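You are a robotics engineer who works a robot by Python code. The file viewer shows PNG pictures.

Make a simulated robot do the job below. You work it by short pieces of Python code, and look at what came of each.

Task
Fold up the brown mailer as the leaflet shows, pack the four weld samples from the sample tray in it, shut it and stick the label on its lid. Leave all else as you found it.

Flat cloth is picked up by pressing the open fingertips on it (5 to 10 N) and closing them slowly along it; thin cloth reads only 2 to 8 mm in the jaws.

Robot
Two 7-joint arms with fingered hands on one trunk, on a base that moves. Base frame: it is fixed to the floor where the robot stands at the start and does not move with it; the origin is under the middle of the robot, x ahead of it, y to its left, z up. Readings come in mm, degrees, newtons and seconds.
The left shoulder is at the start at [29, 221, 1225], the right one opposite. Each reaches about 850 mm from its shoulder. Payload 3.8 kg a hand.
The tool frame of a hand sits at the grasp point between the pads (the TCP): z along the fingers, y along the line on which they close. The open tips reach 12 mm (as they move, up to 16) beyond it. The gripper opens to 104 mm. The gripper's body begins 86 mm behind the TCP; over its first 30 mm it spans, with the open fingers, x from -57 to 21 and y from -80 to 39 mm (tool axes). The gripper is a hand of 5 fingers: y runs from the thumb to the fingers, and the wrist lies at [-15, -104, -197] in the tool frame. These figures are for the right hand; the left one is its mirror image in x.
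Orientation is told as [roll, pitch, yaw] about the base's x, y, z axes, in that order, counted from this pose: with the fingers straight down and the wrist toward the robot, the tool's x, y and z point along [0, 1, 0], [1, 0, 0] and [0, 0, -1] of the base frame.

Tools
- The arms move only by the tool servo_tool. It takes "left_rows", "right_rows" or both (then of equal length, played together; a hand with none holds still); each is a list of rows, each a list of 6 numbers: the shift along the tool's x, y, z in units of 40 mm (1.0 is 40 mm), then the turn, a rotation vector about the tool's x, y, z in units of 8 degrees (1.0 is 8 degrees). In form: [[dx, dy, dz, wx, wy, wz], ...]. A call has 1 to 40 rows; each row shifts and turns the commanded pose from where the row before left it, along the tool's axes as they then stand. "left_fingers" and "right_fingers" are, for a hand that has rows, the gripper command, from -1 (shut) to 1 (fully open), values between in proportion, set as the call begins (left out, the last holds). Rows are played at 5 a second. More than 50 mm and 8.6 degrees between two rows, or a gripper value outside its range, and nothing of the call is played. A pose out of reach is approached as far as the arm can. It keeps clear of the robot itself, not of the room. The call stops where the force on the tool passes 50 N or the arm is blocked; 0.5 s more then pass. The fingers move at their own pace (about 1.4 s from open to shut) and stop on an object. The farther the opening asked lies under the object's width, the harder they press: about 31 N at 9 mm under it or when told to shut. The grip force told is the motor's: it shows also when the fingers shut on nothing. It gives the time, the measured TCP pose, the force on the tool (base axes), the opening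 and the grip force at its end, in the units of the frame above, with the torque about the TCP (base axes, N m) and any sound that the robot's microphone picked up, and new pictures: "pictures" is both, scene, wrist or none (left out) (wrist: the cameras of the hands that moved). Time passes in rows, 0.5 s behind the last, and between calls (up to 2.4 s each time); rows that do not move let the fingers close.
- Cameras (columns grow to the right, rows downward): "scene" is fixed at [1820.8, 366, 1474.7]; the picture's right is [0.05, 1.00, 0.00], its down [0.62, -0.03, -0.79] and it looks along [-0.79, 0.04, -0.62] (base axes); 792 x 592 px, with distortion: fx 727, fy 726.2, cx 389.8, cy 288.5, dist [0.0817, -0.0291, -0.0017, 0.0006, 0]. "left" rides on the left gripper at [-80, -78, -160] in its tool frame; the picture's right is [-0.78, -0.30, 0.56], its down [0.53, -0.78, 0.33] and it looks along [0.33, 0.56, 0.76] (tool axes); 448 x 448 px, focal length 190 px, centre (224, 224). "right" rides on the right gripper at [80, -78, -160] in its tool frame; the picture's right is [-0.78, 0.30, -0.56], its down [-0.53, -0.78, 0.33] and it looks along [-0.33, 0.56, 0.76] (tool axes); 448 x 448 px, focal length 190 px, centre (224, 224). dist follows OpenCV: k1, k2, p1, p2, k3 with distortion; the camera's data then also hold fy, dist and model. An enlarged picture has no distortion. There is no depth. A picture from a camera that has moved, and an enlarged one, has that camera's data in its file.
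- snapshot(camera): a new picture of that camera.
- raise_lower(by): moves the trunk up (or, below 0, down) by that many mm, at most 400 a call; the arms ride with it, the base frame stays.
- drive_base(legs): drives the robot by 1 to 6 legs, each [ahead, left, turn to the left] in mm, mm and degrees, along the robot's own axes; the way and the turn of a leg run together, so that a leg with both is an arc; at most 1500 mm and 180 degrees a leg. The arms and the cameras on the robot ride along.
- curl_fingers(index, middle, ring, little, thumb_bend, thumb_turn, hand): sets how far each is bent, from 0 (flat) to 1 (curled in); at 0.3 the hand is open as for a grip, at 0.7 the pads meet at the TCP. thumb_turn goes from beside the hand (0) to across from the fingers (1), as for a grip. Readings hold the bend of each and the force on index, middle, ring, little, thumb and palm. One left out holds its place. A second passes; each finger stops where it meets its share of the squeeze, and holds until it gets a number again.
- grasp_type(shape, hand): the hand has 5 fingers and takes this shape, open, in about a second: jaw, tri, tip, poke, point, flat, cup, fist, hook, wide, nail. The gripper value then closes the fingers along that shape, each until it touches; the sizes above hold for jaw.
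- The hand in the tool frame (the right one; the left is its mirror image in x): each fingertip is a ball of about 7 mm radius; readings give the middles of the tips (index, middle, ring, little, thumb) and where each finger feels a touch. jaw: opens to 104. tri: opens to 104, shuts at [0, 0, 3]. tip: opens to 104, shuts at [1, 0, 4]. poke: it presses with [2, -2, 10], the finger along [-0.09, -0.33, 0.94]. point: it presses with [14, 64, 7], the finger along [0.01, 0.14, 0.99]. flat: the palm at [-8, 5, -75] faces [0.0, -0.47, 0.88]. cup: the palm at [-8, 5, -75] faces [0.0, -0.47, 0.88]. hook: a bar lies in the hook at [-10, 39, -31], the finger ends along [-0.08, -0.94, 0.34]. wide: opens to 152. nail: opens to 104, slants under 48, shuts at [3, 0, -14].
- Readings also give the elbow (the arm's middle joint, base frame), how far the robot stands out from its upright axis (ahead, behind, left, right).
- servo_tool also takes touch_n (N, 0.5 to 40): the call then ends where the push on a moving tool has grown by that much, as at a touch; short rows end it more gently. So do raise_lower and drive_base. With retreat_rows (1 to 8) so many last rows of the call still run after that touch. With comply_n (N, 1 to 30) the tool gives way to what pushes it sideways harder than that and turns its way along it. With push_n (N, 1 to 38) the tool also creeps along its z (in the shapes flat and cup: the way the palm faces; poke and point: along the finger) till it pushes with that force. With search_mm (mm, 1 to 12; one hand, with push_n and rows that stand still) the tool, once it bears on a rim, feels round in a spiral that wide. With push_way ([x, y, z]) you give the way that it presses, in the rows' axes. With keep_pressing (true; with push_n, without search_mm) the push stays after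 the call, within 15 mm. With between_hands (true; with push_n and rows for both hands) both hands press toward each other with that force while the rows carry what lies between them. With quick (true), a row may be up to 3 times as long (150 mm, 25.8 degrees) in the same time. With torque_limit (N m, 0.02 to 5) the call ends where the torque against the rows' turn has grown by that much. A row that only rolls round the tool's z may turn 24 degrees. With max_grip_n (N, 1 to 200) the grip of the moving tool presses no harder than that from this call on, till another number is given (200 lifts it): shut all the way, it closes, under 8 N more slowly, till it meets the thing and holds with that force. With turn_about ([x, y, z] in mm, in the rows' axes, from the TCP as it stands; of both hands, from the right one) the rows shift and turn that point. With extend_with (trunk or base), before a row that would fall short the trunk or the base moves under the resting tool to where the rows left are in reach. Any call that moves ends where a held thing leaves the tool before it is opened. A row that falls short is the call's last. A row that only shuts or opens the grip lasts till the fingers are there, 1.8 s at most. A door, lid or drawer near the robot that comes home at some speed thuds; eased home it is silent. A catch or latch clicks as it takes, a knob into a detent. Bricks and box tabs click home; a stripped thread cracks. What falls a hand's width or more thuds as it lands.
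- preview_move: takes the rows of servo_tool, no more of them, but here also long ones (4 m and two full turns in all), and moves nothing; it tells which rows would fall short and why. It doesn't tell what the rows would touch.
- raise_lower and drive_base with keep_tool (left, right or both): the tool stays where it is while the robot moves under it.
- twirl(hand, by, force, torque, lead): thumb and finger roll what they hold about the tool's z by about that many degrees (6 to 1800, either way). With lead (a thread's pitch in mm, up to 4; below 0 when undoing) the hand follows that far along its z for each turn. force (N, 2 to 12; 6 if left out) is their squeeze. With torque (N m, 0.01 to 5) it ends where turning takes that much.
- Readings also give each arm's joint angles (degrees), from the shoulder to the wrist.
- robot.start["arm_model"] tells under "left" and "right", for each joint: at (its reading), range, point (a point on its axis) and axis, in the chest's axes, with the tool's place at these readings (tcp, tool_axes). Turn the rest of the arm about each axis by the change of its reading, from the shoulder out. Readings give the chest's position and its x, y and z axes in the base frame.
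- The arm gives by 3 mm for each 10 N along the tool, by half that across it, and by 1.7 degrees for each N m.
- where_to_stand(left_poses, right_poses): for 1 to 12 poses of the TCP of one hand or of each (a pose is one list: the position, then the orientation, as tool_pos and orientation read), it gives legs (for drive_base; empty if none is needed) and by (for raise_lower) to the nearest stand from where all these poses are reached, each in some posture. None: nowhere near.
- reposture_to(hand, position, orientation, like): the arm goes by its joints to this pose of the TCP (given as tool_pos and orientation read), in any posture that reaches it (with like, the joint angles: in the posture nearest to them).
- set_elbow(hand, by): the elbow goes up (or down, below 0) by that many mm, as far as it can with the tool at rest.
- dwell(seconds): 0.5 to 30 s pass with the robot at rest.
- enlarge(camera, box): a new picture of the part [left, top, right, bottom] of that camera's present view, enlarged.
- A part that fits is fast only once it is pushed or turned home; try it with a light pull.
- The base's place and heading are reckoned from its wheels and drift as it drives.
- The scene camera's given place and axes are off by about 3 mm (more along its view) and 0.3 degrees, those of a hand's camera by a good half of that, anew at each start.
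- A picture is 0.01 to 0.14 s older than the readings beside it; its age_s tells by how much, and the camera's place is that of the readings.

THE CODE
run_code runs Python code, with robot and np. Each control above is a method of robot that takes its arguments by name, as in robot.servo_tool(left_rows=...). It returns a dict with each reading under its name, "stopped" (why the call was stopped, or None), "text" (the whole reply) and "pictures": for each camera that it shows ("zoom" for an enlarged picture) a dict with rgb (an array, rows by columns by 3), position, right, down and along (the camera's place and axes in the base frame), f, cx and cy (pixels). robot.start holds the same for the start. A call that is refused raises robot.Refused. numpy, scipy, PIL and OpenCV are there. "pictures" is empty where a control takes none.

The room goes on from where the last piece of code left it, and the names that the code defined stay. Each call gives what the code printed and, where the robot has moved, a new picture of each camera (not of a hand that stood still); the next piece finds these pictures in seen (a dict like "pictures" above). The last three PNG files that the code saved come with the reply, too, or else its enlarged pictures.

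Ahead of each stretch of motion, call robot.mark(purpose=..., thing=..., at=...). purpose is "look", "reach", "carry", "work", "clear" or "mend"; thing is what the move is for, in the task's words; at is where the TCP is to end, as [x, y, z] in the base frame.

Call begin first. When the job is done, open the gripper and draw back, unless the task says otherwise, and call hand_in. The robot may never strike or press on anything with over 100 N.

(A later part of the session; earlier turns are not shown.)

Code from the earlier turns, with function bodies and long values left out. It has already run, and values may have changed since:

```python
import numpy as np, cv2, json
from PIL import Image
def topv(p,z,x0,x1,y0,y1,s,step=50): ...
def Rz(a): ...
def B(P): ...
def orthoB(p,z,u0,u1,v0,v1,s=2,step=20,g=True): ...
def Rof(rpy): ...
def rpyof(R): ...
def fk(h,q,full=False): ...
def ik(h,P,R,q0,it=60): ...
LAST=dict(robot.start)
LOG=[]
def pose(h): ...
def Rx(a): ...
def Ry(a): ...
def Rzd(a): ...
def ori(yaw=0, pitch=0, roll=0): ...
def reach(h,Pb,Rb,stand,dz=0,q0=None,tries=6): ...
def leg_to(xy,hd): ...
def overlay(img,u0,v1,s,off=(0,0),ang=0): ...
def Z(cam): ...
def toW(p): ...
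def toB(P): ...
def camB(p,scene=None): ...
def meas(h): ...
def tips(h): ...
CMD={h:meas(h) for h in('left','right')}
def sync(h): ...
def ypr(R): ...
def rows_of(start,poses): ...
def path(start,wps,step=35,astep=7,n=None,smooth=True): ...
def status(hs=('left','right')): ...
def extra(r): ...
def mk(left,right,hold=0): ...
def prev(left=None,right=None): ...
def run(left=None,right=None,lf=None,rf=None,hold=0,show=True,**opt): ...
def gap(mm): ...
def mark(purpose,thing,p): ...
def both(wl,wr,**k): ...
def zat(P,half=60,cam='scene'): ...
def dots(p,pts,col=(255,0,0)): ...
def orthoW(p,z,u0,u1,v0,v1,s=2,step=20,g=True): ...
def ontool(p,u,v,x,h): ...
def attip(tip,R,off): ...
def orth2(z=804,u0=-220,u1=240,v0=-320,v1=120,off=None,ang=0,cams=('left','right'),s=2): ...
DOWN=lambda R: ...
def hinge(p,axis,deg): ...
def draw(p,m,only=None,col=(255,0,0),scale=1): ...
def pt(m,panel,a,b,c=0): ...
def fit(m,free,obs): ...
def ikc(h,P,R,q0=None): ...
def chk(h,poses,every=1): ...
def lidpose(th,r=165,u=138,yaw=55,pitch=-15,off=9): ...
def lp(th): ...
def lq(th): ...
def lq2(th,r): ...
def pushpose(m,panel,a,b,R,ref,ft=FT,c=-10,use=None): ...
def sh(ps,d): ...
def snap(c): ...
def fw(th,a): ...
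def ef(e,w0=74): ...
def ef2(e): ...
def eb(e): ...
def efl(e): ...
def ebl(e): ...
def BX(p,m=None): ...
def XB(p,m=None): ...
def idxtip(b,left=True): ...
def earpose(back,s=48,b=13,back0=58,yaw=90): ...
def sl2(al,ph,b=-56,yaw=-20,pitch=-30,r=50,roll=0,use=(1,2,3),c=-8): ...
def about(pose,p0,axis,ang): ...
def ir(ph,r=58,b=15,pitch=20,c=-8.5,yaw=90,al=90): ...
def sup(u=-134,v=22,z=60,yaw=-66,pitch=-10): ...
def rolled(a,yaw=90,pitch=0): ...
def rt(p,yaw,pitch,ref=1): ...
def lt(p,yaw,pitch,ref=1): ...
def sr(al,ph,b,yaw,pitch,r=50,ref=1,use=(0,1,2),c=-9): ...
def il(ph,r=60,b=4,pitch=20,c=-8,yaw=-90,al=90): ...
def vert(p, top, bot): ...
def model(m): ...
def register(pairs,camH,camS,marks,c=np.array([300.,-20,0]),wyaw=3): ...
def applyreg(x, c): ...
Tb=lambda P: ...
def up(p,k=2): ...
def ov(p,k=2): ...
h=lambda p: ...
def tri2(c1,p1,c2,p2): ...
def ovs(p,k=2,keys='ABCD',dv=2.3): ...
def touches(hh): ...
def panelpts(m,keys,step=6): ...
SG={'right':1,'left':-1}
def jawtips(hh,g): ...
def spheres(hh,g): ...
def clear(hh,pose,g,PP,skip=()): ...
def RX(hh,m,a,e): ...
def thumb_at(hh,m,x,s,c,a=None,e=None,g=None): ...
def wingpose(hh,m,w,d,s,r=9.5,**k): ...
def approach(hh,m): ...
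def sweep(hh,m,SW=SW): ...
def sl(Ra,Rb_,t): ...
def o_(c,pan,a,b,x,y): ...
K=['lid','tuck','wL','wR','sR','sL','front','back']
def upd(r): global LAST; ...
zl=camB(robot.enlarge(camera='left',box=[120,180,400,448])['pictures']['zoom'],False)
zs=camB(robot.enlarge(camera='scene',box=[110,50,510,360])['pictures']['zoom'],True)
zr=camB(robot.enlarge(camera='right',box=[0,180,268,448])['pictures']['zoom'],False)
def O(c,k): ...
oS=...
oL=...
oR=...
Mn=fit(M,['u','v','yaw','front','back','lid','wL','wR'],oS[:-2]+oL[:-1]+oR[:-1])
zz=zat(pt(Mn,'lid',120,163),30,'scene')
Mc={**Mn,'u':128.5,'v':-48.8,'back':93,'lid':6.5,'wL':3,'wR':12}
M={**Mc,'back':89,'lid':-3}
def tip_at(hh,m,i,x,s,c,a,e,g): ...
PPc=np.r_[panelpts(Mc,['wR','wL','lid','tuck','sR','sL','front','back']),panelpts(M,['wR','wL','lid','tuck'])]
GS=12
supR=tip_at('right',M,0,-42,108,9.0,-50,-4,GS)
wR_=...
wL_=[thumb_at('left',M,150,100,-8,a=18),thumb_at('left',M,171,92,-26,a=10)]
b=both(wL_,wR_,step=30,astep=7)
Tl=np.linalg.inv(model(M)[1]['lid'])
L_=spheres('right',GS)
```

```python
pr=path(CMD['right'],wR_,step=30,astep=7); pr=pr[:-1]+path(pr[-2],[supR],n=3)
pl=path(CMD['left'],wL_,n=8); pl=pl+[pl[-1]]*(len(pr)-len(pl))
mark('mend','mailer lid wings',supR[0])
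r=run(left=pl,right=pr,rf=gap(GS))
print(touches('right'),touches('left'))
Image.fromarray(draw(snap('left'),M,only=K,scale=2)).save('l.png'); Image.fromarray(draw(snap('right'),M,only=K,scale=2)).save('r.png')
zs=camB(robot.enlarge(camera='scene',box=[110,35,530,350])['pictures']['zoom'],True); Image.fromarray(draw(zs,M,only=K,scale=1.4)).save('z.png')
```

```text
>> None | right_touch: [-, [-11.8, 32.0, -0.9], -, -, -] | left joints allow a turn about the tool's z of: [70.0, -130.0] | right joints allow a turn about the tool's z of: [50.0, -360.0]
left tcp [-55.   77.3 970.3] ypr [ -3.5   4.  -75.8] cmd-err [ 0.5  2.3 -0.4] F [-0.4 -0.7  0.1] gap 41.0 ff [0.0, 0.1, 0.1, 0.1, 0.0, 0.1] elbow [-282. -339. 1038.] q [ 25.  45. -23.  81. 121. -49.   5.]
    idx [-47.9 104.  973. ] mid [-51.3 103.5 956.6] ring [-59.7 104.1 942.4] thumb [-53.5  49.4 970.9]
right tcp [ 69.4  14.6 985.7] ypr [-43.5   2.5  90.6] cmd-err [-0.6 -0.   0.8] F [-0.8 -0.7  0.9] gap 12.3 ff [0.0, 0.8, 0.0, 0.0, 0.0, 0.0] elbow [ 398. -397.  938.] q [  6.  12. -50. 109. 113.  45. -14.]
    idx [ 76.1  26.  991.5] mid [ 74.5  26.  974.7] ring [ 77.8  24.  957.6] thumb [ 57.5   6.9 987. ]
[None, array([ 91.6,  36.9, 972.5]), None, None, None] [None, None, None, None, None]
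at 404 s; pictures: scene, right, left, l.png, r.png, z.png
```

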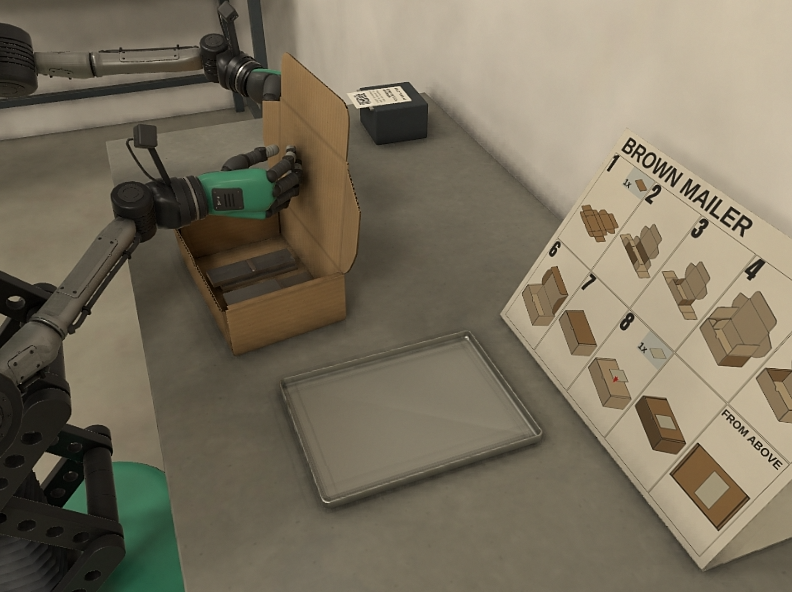

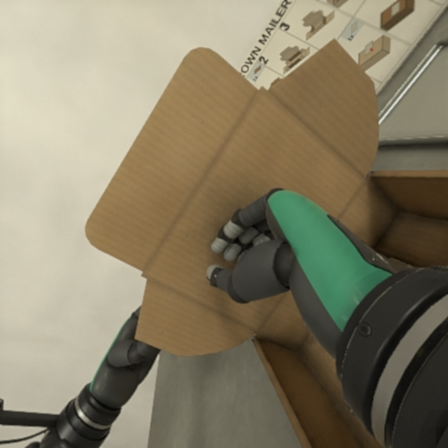

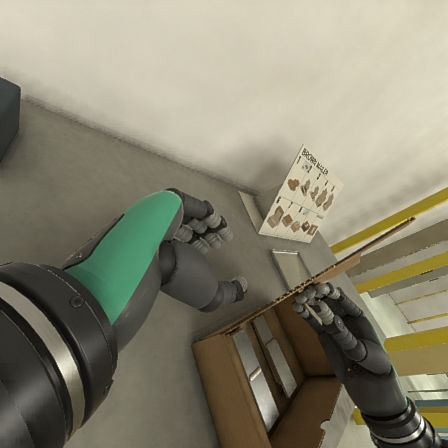

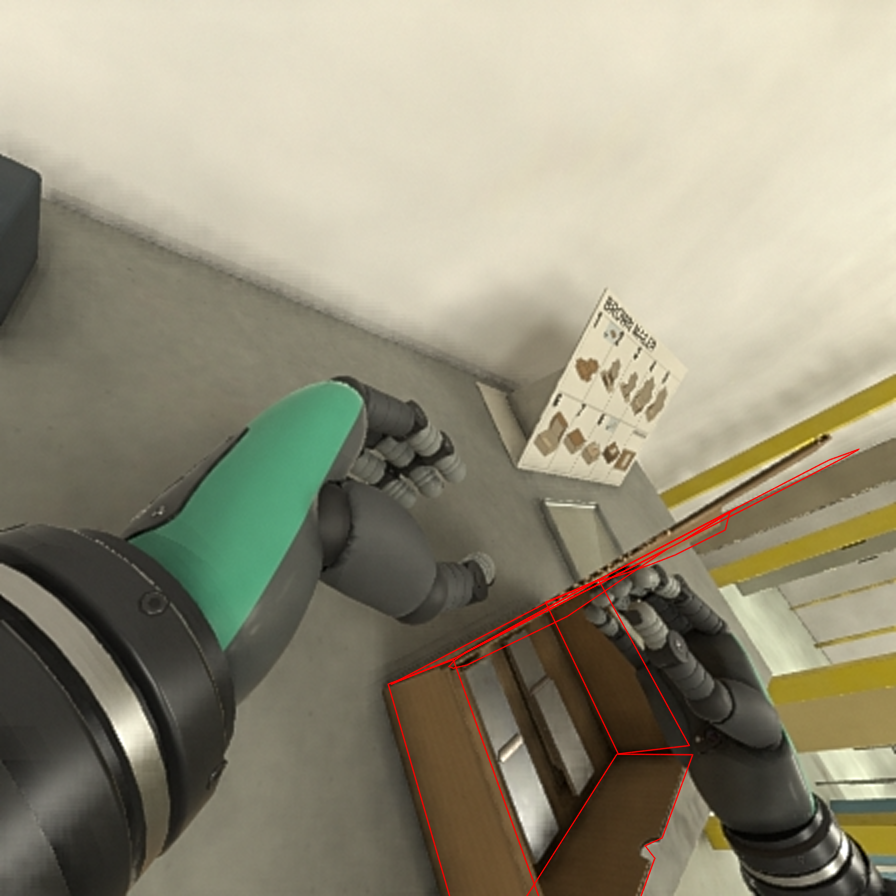

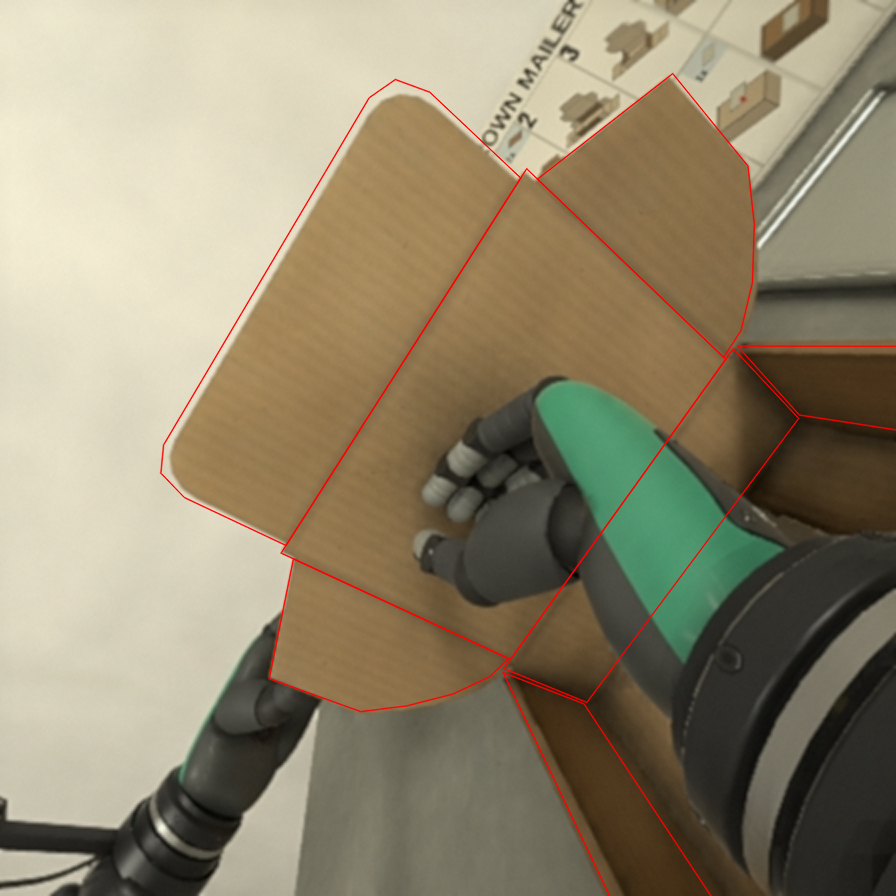

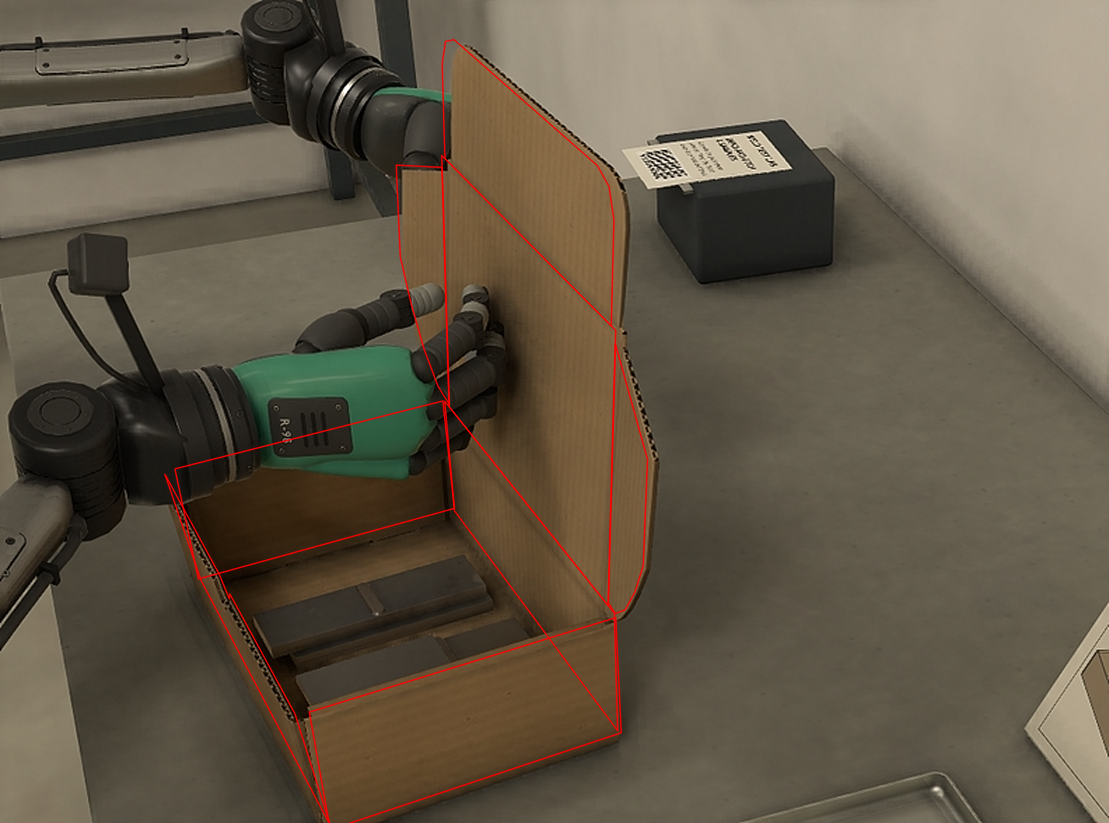

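```python
M.update(back=90,lid=-6,wL=2,wR=10)
GW=58
SW2=[(10,56,90,13,10),(30,56,90,11,12),(50,55,90,10,15),(70,54,92,9.5,18),(88,52,95,9.5,20),(103,50,98,9.5,22)]
def sweep2(hh,m,SW,g): return [wingpose(hh,m,w,d,s,r=r,a=a,g=g) for w,d,s,r,a in SW]
sw=sweep2('left',M,SW2,GW)
mark('work','mailer lid wings',sw[-1][0])
pl=path(CMD['left'],sw[:3],step=10,astep=4)
r=run(left=pl,lf=gap(GW),hold=2)
print(touches('left'),touches('right'),LAST['right_finger forces'])
Image.fromarray(draw(snap('left'),{**M,'wL':50},only=K,scale=2)).save('l.png')
```

```text
>> None | left_mean force: [-2.05, 1.71, -0.21] | left_touch: [-, -, -, -, [-3.1, -43.8, 12.6]] | right_mean force: [0.98, -3.38, -0.29] | right_touch: [-, [-12.8, 31.7, -0.1], -, -, -] | left joints allow a turn about the tool's z of: [90.0, -140.0]
left tcp [-30.3  28.  971.1] ypr [ -8.5   5.9 -76.6] cmd-err [ 0.7  2.2 -1. ] F [-1.3  2.  -1.3] gap 60.7 ff [0.0, 0.1, 0.0, 0.0, 2.3, 0.0] elbow [-294. -366. 1039.] q [ 18.  48. -22.  91. 122. -49.   8.]
    idx [-19.2  62.4 972.4] mid [-23.9  61.7 955.7] ring [-31.1  62.9 941.5] thumb [-32.5 -10.3 974.4]
[None, None, None, None, array([-23.9, -17. , 975.7])] [None, array([ 91.2,  36.7, 971.5]), None, None, None] [0.0, 3.4, 0.0, 0.0, 0.1, 0.0]
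at 406 s; pictures: scene, left, l.png
```

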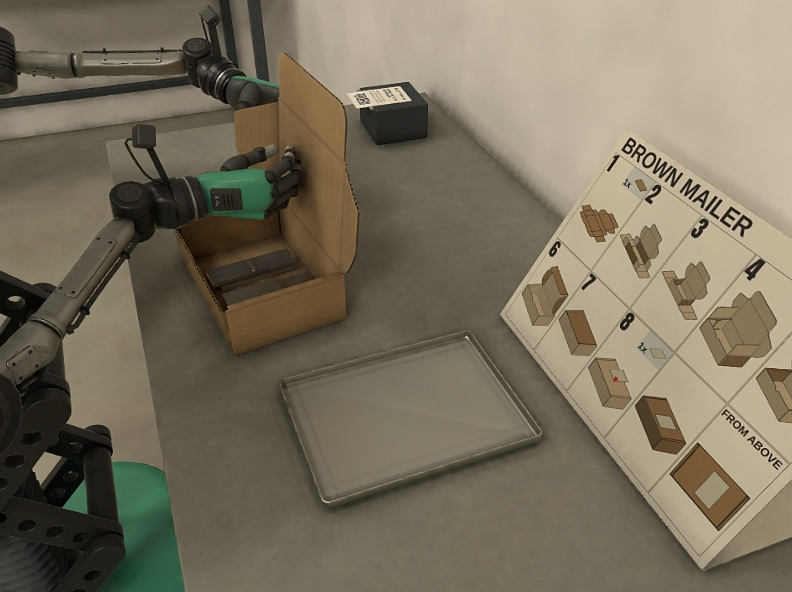

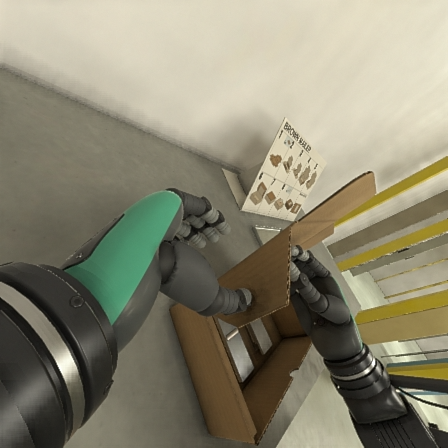

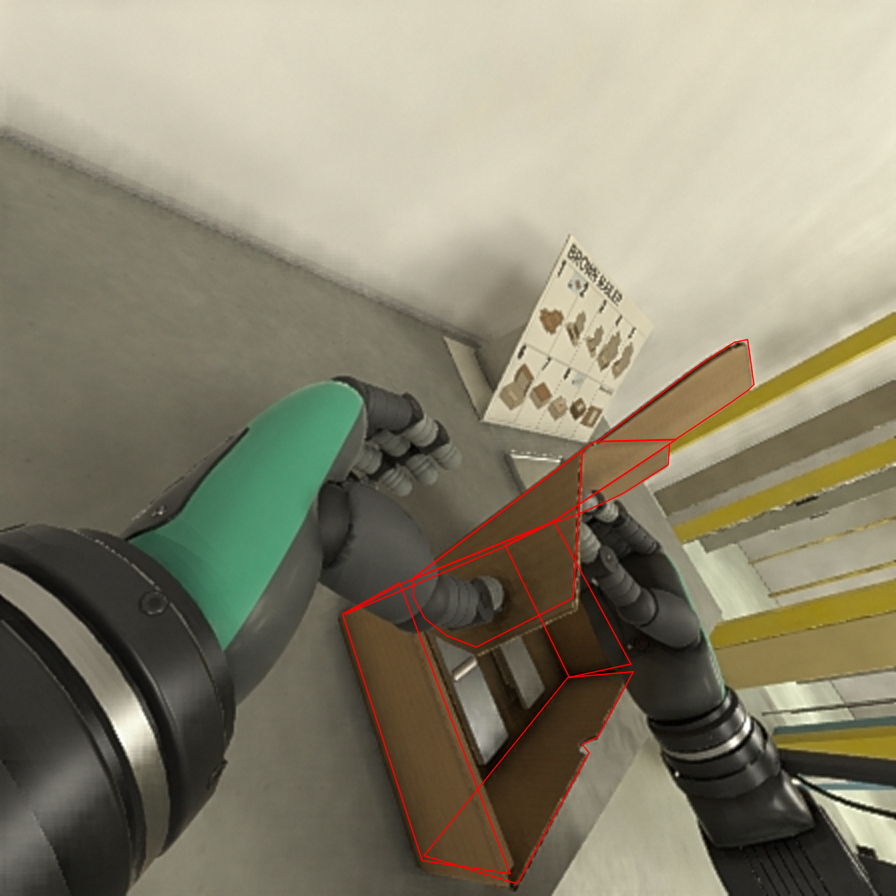

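```python
pl=path(CMD['left'],sw[3:],step=10,astep=4)
r=run(left=pl,hold=2)
print(touches('left'),touches('right'),LAST['right_finger forces'])
Image.fromarray(draw(snap('left'),{**M,'wL':103},only=K,scale=2)).save('l.png')
Image.fromarray(draw(snap('right'),{**M,'wL':103},only=K,scale=2)).save('r.png')
```

```text
>> None | left_mean force: [-1.28, -0.84, -0.78] | left_touch: [-, -, -, -, [-1.3, -33.9, 7.7]] | right_mean force: [0.27, -0.27, 0.12] | left joints allow a turn about the tool's z of: [90.0, -140.0]
left tcp [ 20.8  18.  980.7] ypr [-15.6   5.4 -77.1] cmd-err [ 0.8  1.8 -1.1] F [-1.8 -0.5 -1. ] gap 57.9 ff [0.0, 0.0, 0.0, 0.1, 1.8, 0.0] elbow [-283. -343. 1034.] q [ 24.  45. -27.  92. 120. -52.   9.]
    idx [ 36.   50.7 982.4] mid [ 31.4  50.7 965.6] ring [ 24.6  52.9 951.3] thumb [ 12.9 -19.  984.8]
[None, None, None, None, array([ 19.2, -16.6, 983.4])] [None, None, None, None, None] [0.1, 0.0, 0.0, 0.1, 0.0, 0.0]
at 409 s; pictures: scene, left, l.png, r.png
```

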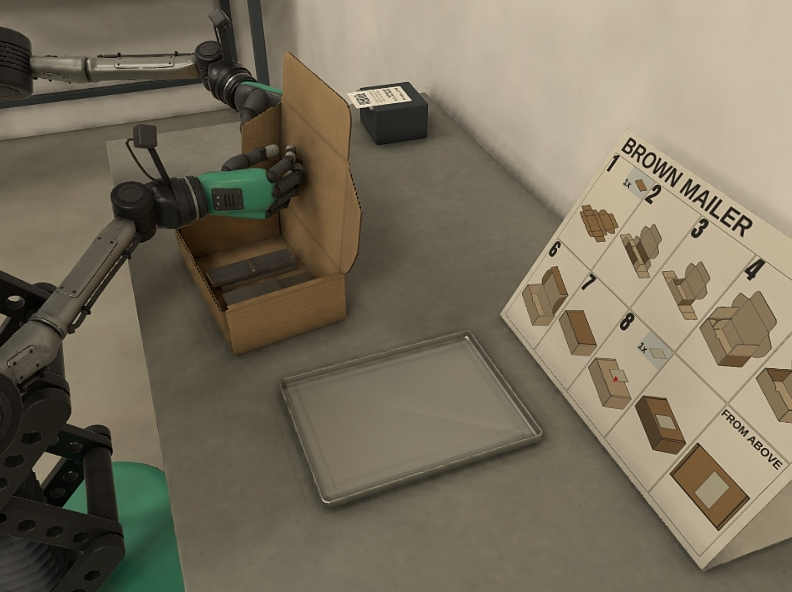

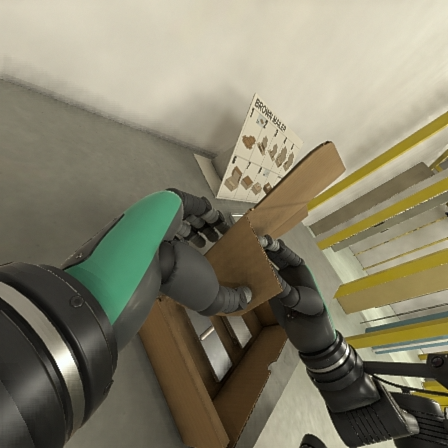

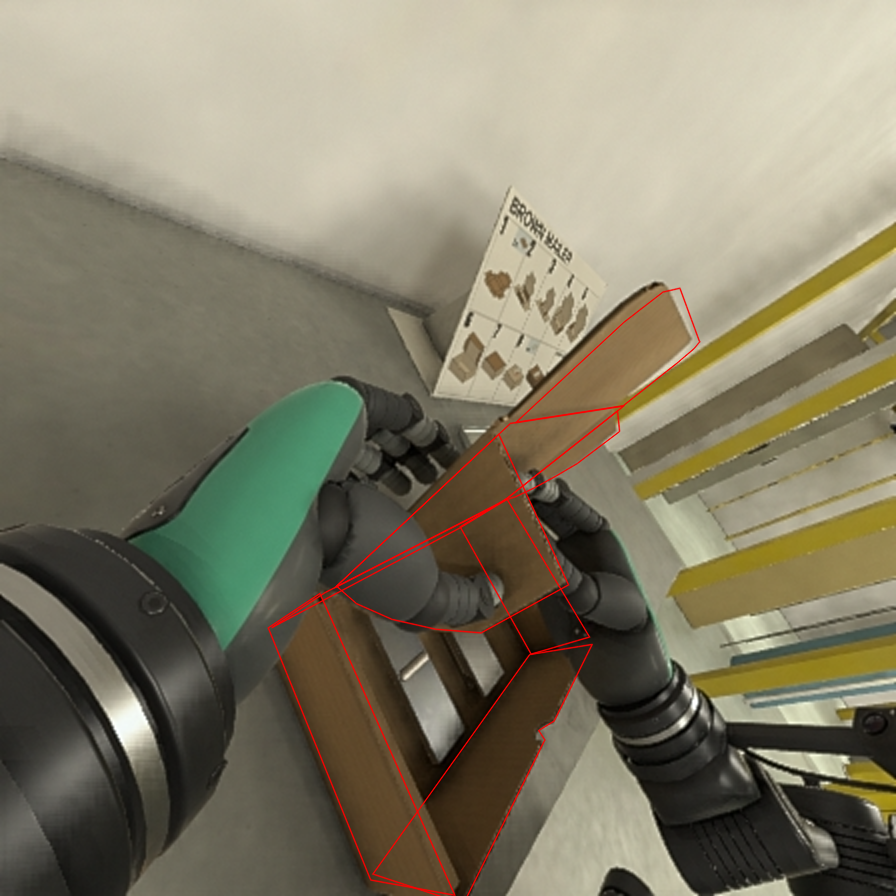

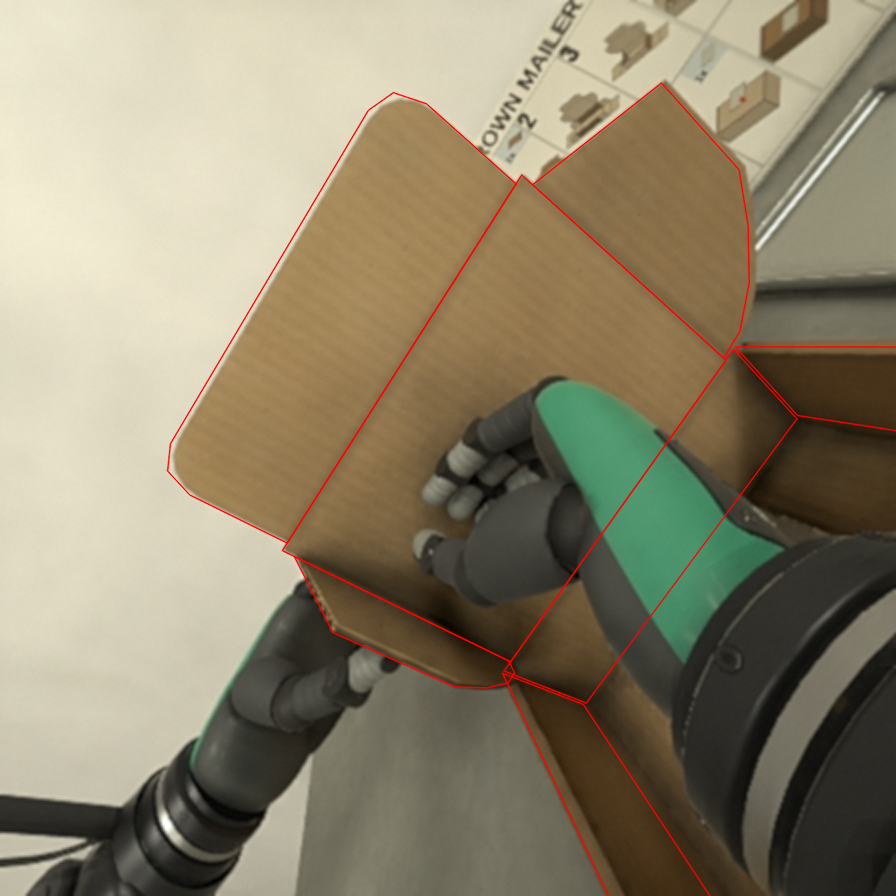

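```python
def spheres(hh,g):
    t=jawtips('right',g); L=[]
    for f in t[:4]: L+= [(*f,7),(*(f+[0,17.5-0.09*g,-11-0.12*g]),8.5),(*(f+[0,23-0.17*g,-38-0.1*g]),9),(f[0],25,-85,12)]
    L+=[(*t[4],8),(*(t[4]+[-2,-14,-20]),10),(-5,-52,-55,12),(-8,-50,-95,22),(-5,-10,-105,26),(-33,-10,-105,26),(-17,-45,-135,32),(-15,-104,-197,40),(80,-78,-160,25)]
    L=np.array(L,float); L[:,0]*=SG[hh]; return L
def hh_clear(pl,gl,pr,gr):
    A=spheres('left',gl);B=spheres('right',gr); a=pl[0]+A[:,:3]@pl[1].T; b=pr[0]+B[:,:3]@pr[1].T
    return int((np.linalg.norm(a[:,None]-b[None],axis=2)-A[:,3,None]-B[None,:,3]).min())
def tuckpose(th,d,x=-62,r=8.5,a=8,e=68):
    t=np.radians(th); return tip_at('left',M,1,x,158+d*np.cos(t)+r*np.sin(t),d*np.sin(t)-r*np.cos(t),a,e,GW)
upL=[thumb_at('left',M,128,118,55,a=20,e=18,g=GW),thumb_at('left',M,130,168,56,a=15,e=35,g=GW),tip_at('left',M,1,-80,208,-22,9,60,GW),tuckpose(-8,58)]
supHi=tip_at('right',M,0,-42,148,14,-50,-4,GS)
print(BX(supR[0]),BX(supHi[0]), (Tl:=np.linalg.inv(model(M)[1]['lid']))@np.r_[tips('right')[0],1])
b=both(upL,[supHi],step=25,astep=7); prev(**b)
PP=panelpts({**M,'wL':66},['wL','lid','tuck'])
print([clear('left',p_,GW,PP) for p_ in b['left']])
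TH=[(5,58),(20,58),(35,58),(50,57),(65,56),(80,54),(95,52),(109,50)]
SR=[148,148,148,146,136,122,110,106]
tl=[tuckpose(*q) for q in TH]; tr=[tip_at('right',M,0,-42,s_,14,-50,-4,GS) for s_ in SR]
chk('left',[b['left'][-1]]+tl,2)
for (th,d),pl_,pr_ in zip(TH,tl,tr):
    PPt=panelpts({**M,'wL':66,'tuck':th},['tuck','wL'],step=3)
    print(th,'L',clear('left',pl_,GW,PPt),'R',clear('right',pr_,GS,PPt),'hands',hh_clear(pl_,GW,pr_,GS))
```

```text
[-50.91677946  69.68627227 181.92945629] [-50.91677946  71.11639926 222.62525807] [-44.22579335 269.40237754  12.43613247   1.        ]
every row is in reach
left fingertips at the last pose, as now bent (base frame): [[871.0, 292.0, 1100.0], [855.0, 288.0, 1093.0], [840.0, 284.0, 1090.0], [821.0, 280.0, 1095.0], [886.0, 221.0, 1106.0]]
right fingertips at the last pose, as now bent (base frame): [[888.0, 260.0, 1032.0], [888.0, 260.0, 1015.0], [891.0, 257.0, 999.0], [902.0, 252.0, 983.0], [877.0, 235.0, 1028.0]]
[(np.float64(-3.0), 17), (np.float64(-0.0), 16), (np.float64(6.0), 0), (np.float64(7.0), 0), (np.float64(8.0), 0), (np.float64(10.0), 0), (np.float64(12.0), 0), (np.float64(13.0), 0), (np.float64(11.0), 0), (np.float64(6.0), 0)]
0 [  61.   28. 1105.] [ 78.  48. -62. 113.  70. -76.  67.] 0.0 0.0 [-288. -233. 1184.]
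2 [  64.   -0. 1109.] [ 78.  51. -61. 119.  70. -77.  71.] 0.3 0.0 [-296. -242. 1187.]
4 [  67.  -28. 1098.] [ 76.  54. -61. 126.  68. -77.  75.] 0.0 0.0 [-305. -253. 1184.]
6 [  69.  -44. 1074.] [ 73.  55. -63. 130.  65. -75.  77.] 0.0 0.0 [-311. -263. 1175.]
8 [  69.  -45. 1048.] [ 70.  56. -64. 130.  61. -73.  78.] 0.0 0.0 [-313. -269. 1165.]
5 L (np.float64(-1.0), 0) R (np.float64(7.0), 1) hands 59
20 L (np.float64(1.0), 4) R (np.float64(7.0), 1) hands 56
35 L (np.float64(1.0), 4) R (np.float64(7.0), 1) hands 52
50 L (np.float64(0.0), 8) R (np.float64(8.0), 1) hands 45
65 L (np.float64(-1.0), 8) R (np.float64(16.0), 1) hands 44
80 L (np.float64(-2.0), 8) R (np.float64(29.0), 1) hands 45
95 L (np.float64(-3.0), 8) R (np.float64(34.0), 3) hands 44
109 L (np.float64(-3.0), 8) R (np.float64(22.0), 3) hands 36
at 409 s; pictures: scene
```

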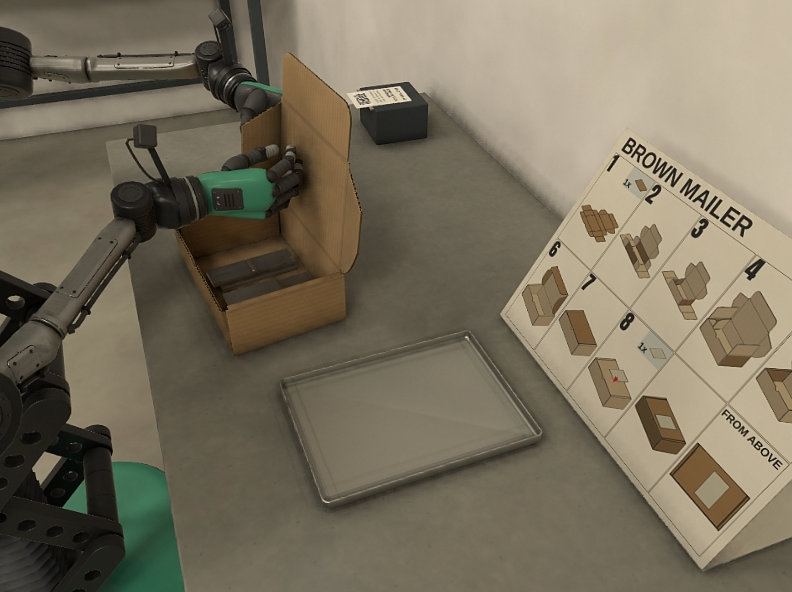

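```python
upL=[thumb_at('left',M,130,118,50,a=18,e=18,g=GW),thumb_at('left',M,132,168,50,a=14,e=35,g=GW),tip_at('left',M,1,-80,208,-28,9,60,GW),tuckpose(-12,57)]
supHi=tip_at('right',M,0,-42,148,12.5,-50,-4,GS)
b=both(upL,[supHi],step=25,astep=7)
mark('reach','mailer lid front flap',upL[-1][0])
r=run(**b)
print(touches('left'),touches('right'))
Image.fromarray(draw(snap('left'),{**M,'wL':66},only=K,scale=2)).save('l.png')
Image.fromarray(draw(snap('right'),{**M,'wL':66},only=K,scale=2)).save('r.png')
```

```text
>> None | right_touch: [-, [-11.4, 33.0, -0.1], -, -, -] | left joints allow a turn about the tool's z of: [160.0, -150.0] | right joints allow a turn about the tool's z of: [40.0, -360.0]
left tcp [  62.2   34.5 1101.4] ypr [ -1.2   5.9 -22.7] cmd-err [ 1.6  3.6 -1. ] F [ 0.2 -0.4 -0.2] gap 57.2 ff [0.1, 0.1, 0.0, 0.1, 0.0, 0.0] elbow [-270. -229. 1149.] q [ 69.  43. -50. 112.  64. -82.  64.]
    idx [  70.4   69.3 1096. ] mid [  54.1   69.3 1089.8] ring [  38.5   71.  1087.2] thumb [  62.4   -2.6 1102.6]
right tcp [  69.9   19.6 1027.6] ypr [-43.7   3.8  89.7] cmd-err [0.2 2.1 2.1] F [-0.2 -0.  -1. ] gap 13.6 ff [0.1, 0.5, 0.0, 0.0, 0.0, 0.0] elbow [ 403. -379.  940.] q [ 10.  13. -51. 115. 124.  51. -24.]
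    idx [  76.7   31.1 1033. ] mid [  75.3   30.4 1015.5] ring [ 78.2  28.2 999.2] thumb [  57.9   11.9 1029.2]
[None, None, None, None, None] [None, array([  92.2,   42.8, 1014. ]), None, None, None]
at 411 s; pictures: scene, right, left, l.png, r.png
```

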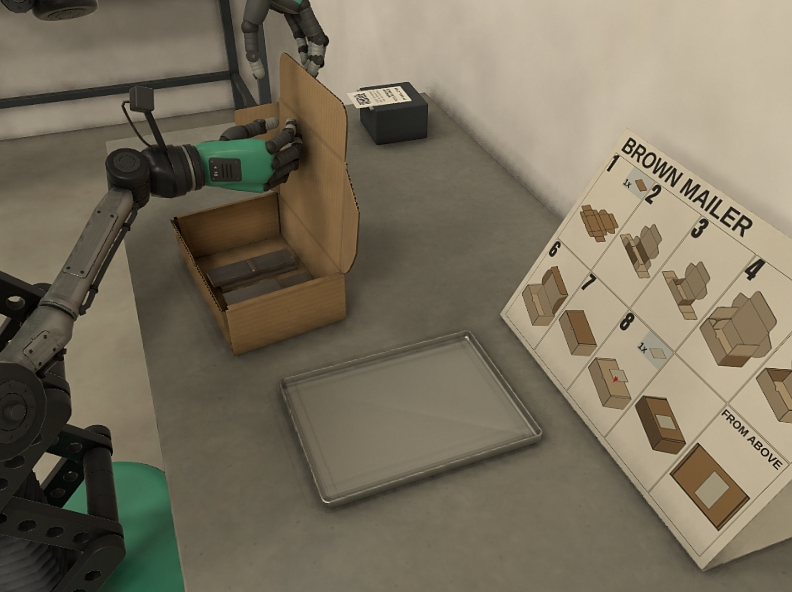

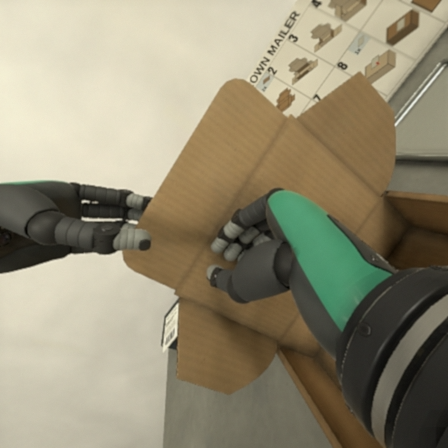

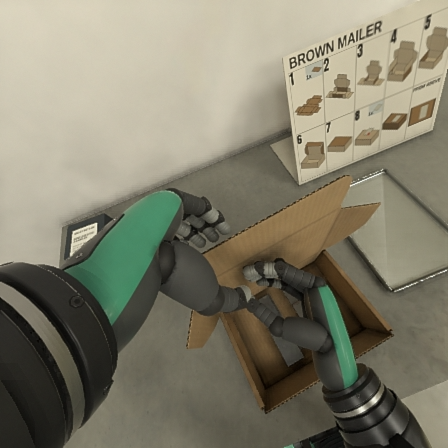

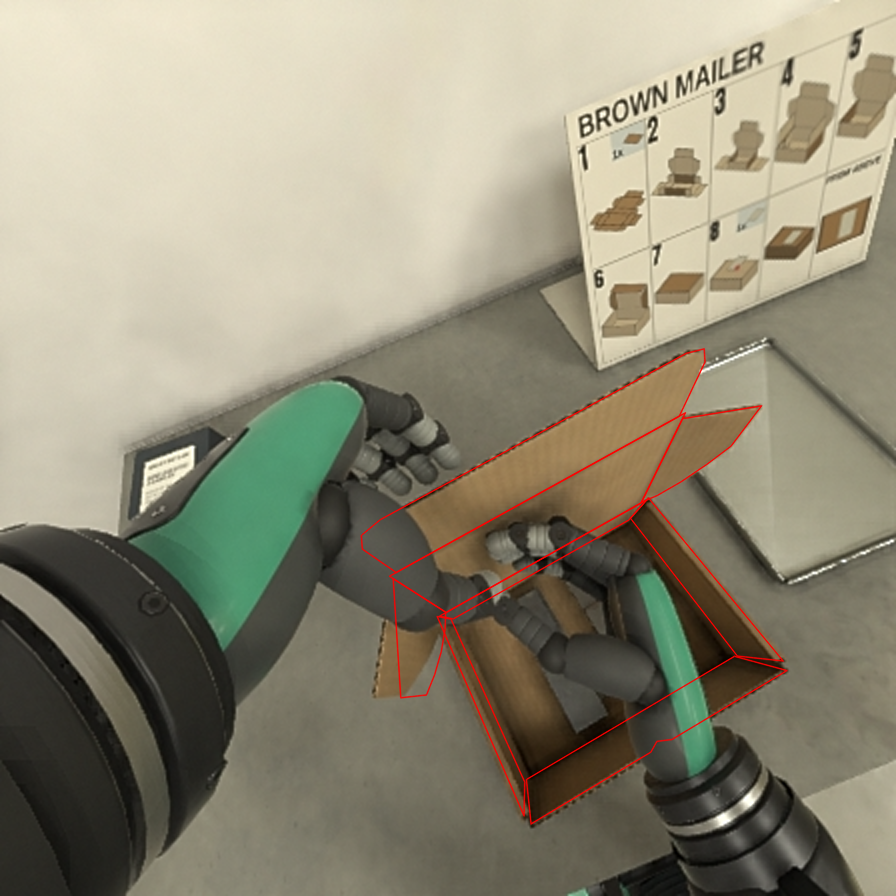

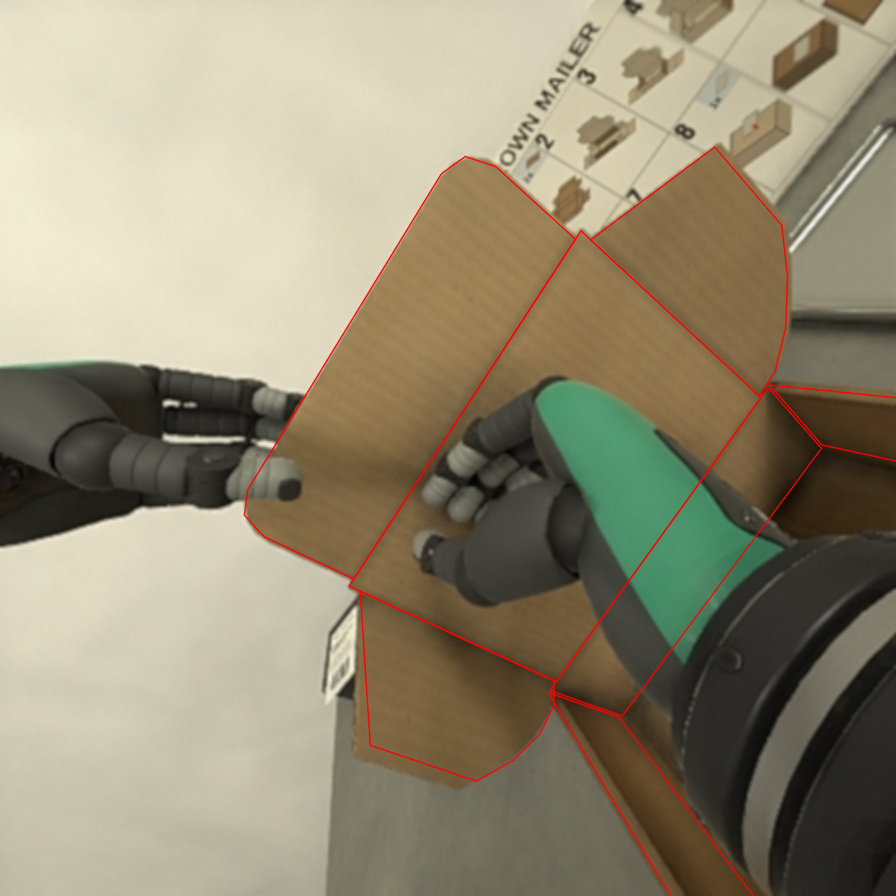

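```python
M['wL']=51
TH=[(5,57),(20,57),(35,57),(50,57),(65,56),(80,54),(95,52),(108,50)]
SR=[148,148,148,146,136,122,110,106]
def sup_r(s_): return tip_at('right',M,0,-42,s_,12.5,-50,-4,GS)
def dense(L,k=2):
    L=np.array(L,float); t=np.linspace(0,len(L)-1,(len(L)-1)*k+1)
    return np.stack([np.interp(t,np.arange(len(L)),L[:,i]) for i in range(L.shape[1])],1)
Q=dense([(-12,57,148)]+[(a,b_,c) for (a,b_),c in zip(TH,SR)])[1:]
tl=[tuckpose(q[0],q[1]) for q in Q]; tr=[sup_r(q[2]) for q in Q]
mark('work','mailer lid front flap',tl[-1][0])
r=run(left=tl[:8],right=tr[:8],hold=1)
print(touches('left'),touches('right'))
zs=camB(robot.enlarge(camera='scene',box=[110,20,530,335])['pictures']['zoom'],True); Image.fromarray(draw(zs,{**M,'tuck':50},only=K,scale=1.3)).save('z.png')
```

```text
>> None | left_touch: [[-5.5, 29.5, 7.0], [13.9, 35.9, 11.5], [27.3, 33.0, 4.1], -, -] | right_touch: [-, [-10.9, 31.2, 0.2], -, -, -] | left joints allow a turn about the tool's z of: [220.0, -140.0] | right joints allow a turn about the tool's z of: [40.0, -360.0]
left tcp [  68.7  -24.2 1099.6] ypr [ -1.4   5.4 -22.8] cmd-err [1.4 3.7 1.9] F [1.3 4.8 2.4] gap 58.1 ff [1.0, 3.7, 1.1, 0.1, 0.1, 0.1] elbow [-291. -245. 1145.] q [ 66.  49. -50. 125.  64. -84.  72.]
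    idx [  76.5    9.5 1094.8] mid [  60.2   12.1 1087.9] ring [  45.1   12.4 1085.7] thumb [  68.8  -61.3 1100.5]
right tcp [  70.1   15.4 1026.5] ypr [-44.    3.6  89.6] cmd-err [ 0.4 -2.   3. ] F [ 1.  -8.2  3.9] gap 12.2 ff [0.0, 7.8, 0.0, 0.1, 0.1, 0.1] elbow [ 406. -380.  939.] q [ 10.  13. -51. 115. 123.  51. -24.]
    idx [  76.9   26.8 1032. ] mid [  74.5   24.7 1014.3] ring [ 78.5  24.  998.2] thumb [  58.1    7.7 1028. ]
[array([  77.2,    4.6, 1092.5]), array([  61.2,   10.2, 1080.3]), array([  45.9,    7.9, 1082.2]), None, None] [None, array([  91.2,   37.3, 1013.7]), None, None, None]
at 413 s; pictures: scene, right, left, z.png
```

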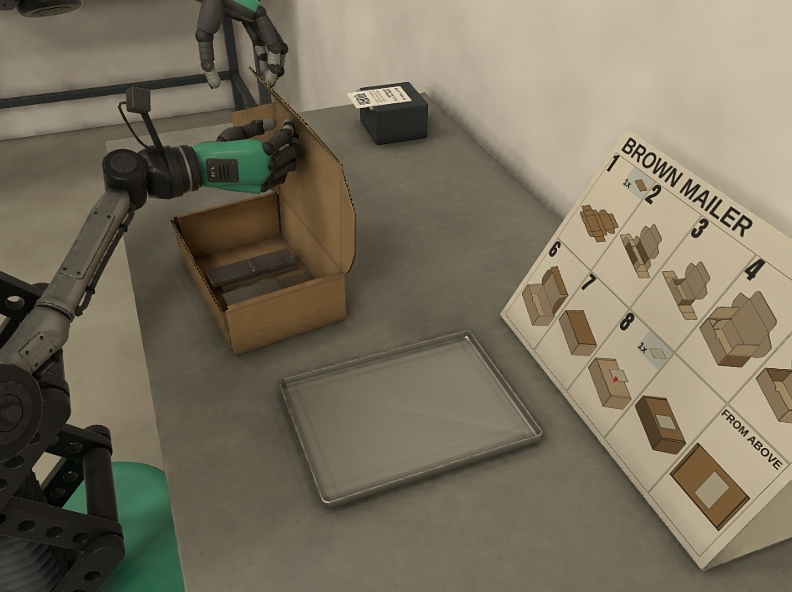

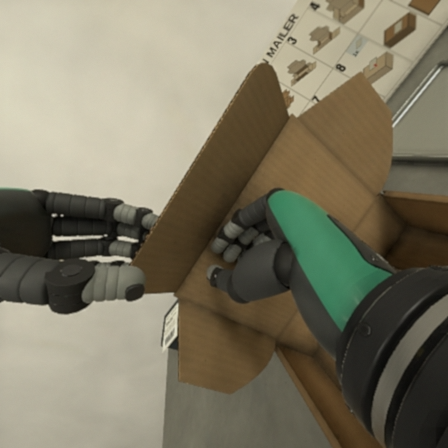

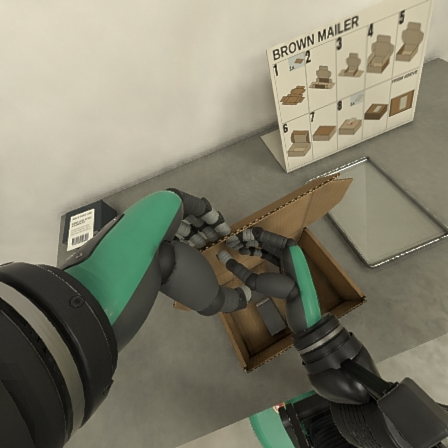

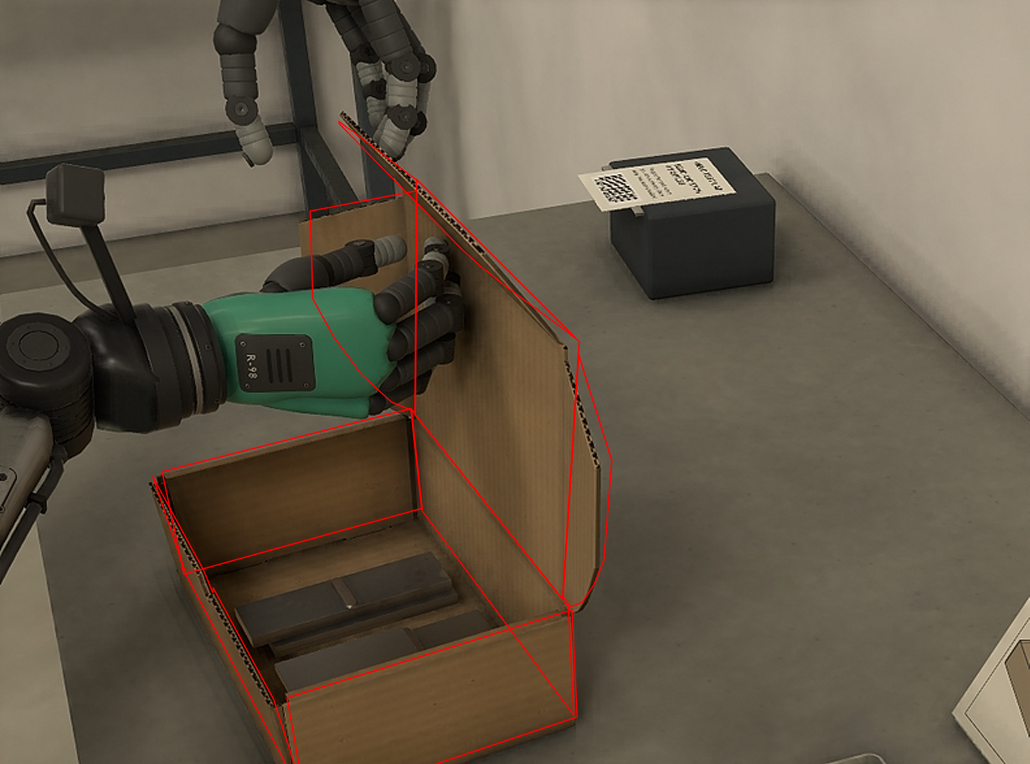

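```python
Q=dense([(50,57,146),(65,57,144),(80,56,134),(95,54,120),(110,51,106)])[1:]
tl=[tuckpose(q[0],q[1]) for q in Q]; tr=[sup_r(q[2]) for q in Q]
r=run(left=tl,right=tr,hold=1)
print(touches('left'),touches('right'))
zs=camB(robot.enlarge(camera='scene',box=[110,20,530,335])['pictures']['zoom'],True); Image.fromarray(draw(zs,{**M,'tuck':105},only=K,scale=1.3)).save('z.png')
Image.fromarray(draw(snap('right'),{**M,'tuck':105},only=K,scale=2)).save('r.png')
```

```text
>> None | left_touch: [-, -, [30.9, 34.0, 8.1], -, -] | right_touch: [-, [-13.5, 33.8, 1.2], -, -, -] | left joints allow a turn about the tool's z of: [230.0, -110.0] | right joints allow a turn about the tool's z of: [50.0, -360.0]
left tcp [  70.8  -44.6 1048.2] ypr [ -1.6   5.4 -22.7] cmd-err [1.5 1.3 1.5] F [ 0.5 -0.3  4.2] gap 57.6 ff [0.0, 0.1, 4.1, 0.1, 0.0, 0.1] elbow [-300. -269. 1129.] q [ 59.  52. -53. 130.  57. -79.  74.]
    idx [  77.9   -9.3 1043.3] mid [  63.1   -9.3 1036.7] ring [  46.8  -10.5 1034.8] thumb [  70.9  -81.6 1049.1]
right tcp [ 72.5  12.5 985. ] ypr [-43.9   3.6  89.8] cmd-err [ 2.3 -0.7  1.3] F [ 0.6 -2.3  0.3] gap 12.9 ff [0.0, 1.5, 0.0, 0.0, 0.0, 0.0] elbow [ 407. -390.  941.] q [  8.  14. -52. 110. 116.  48. -15.]
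    idx [ 79.3  23.9 990.5] mid [ 78.5  25.1 971.8] ring [ 80.9  21.2 956.7] thumb [ 60.5   4.8 986.6]
[None, None, array([  46.4,  -11.8, 1025.7]), None, None] [None, array([ 94.5,  37. , 969.4]), None, None, None]
at 416 s; pictures: scene, right, left, z.png, r.png
```

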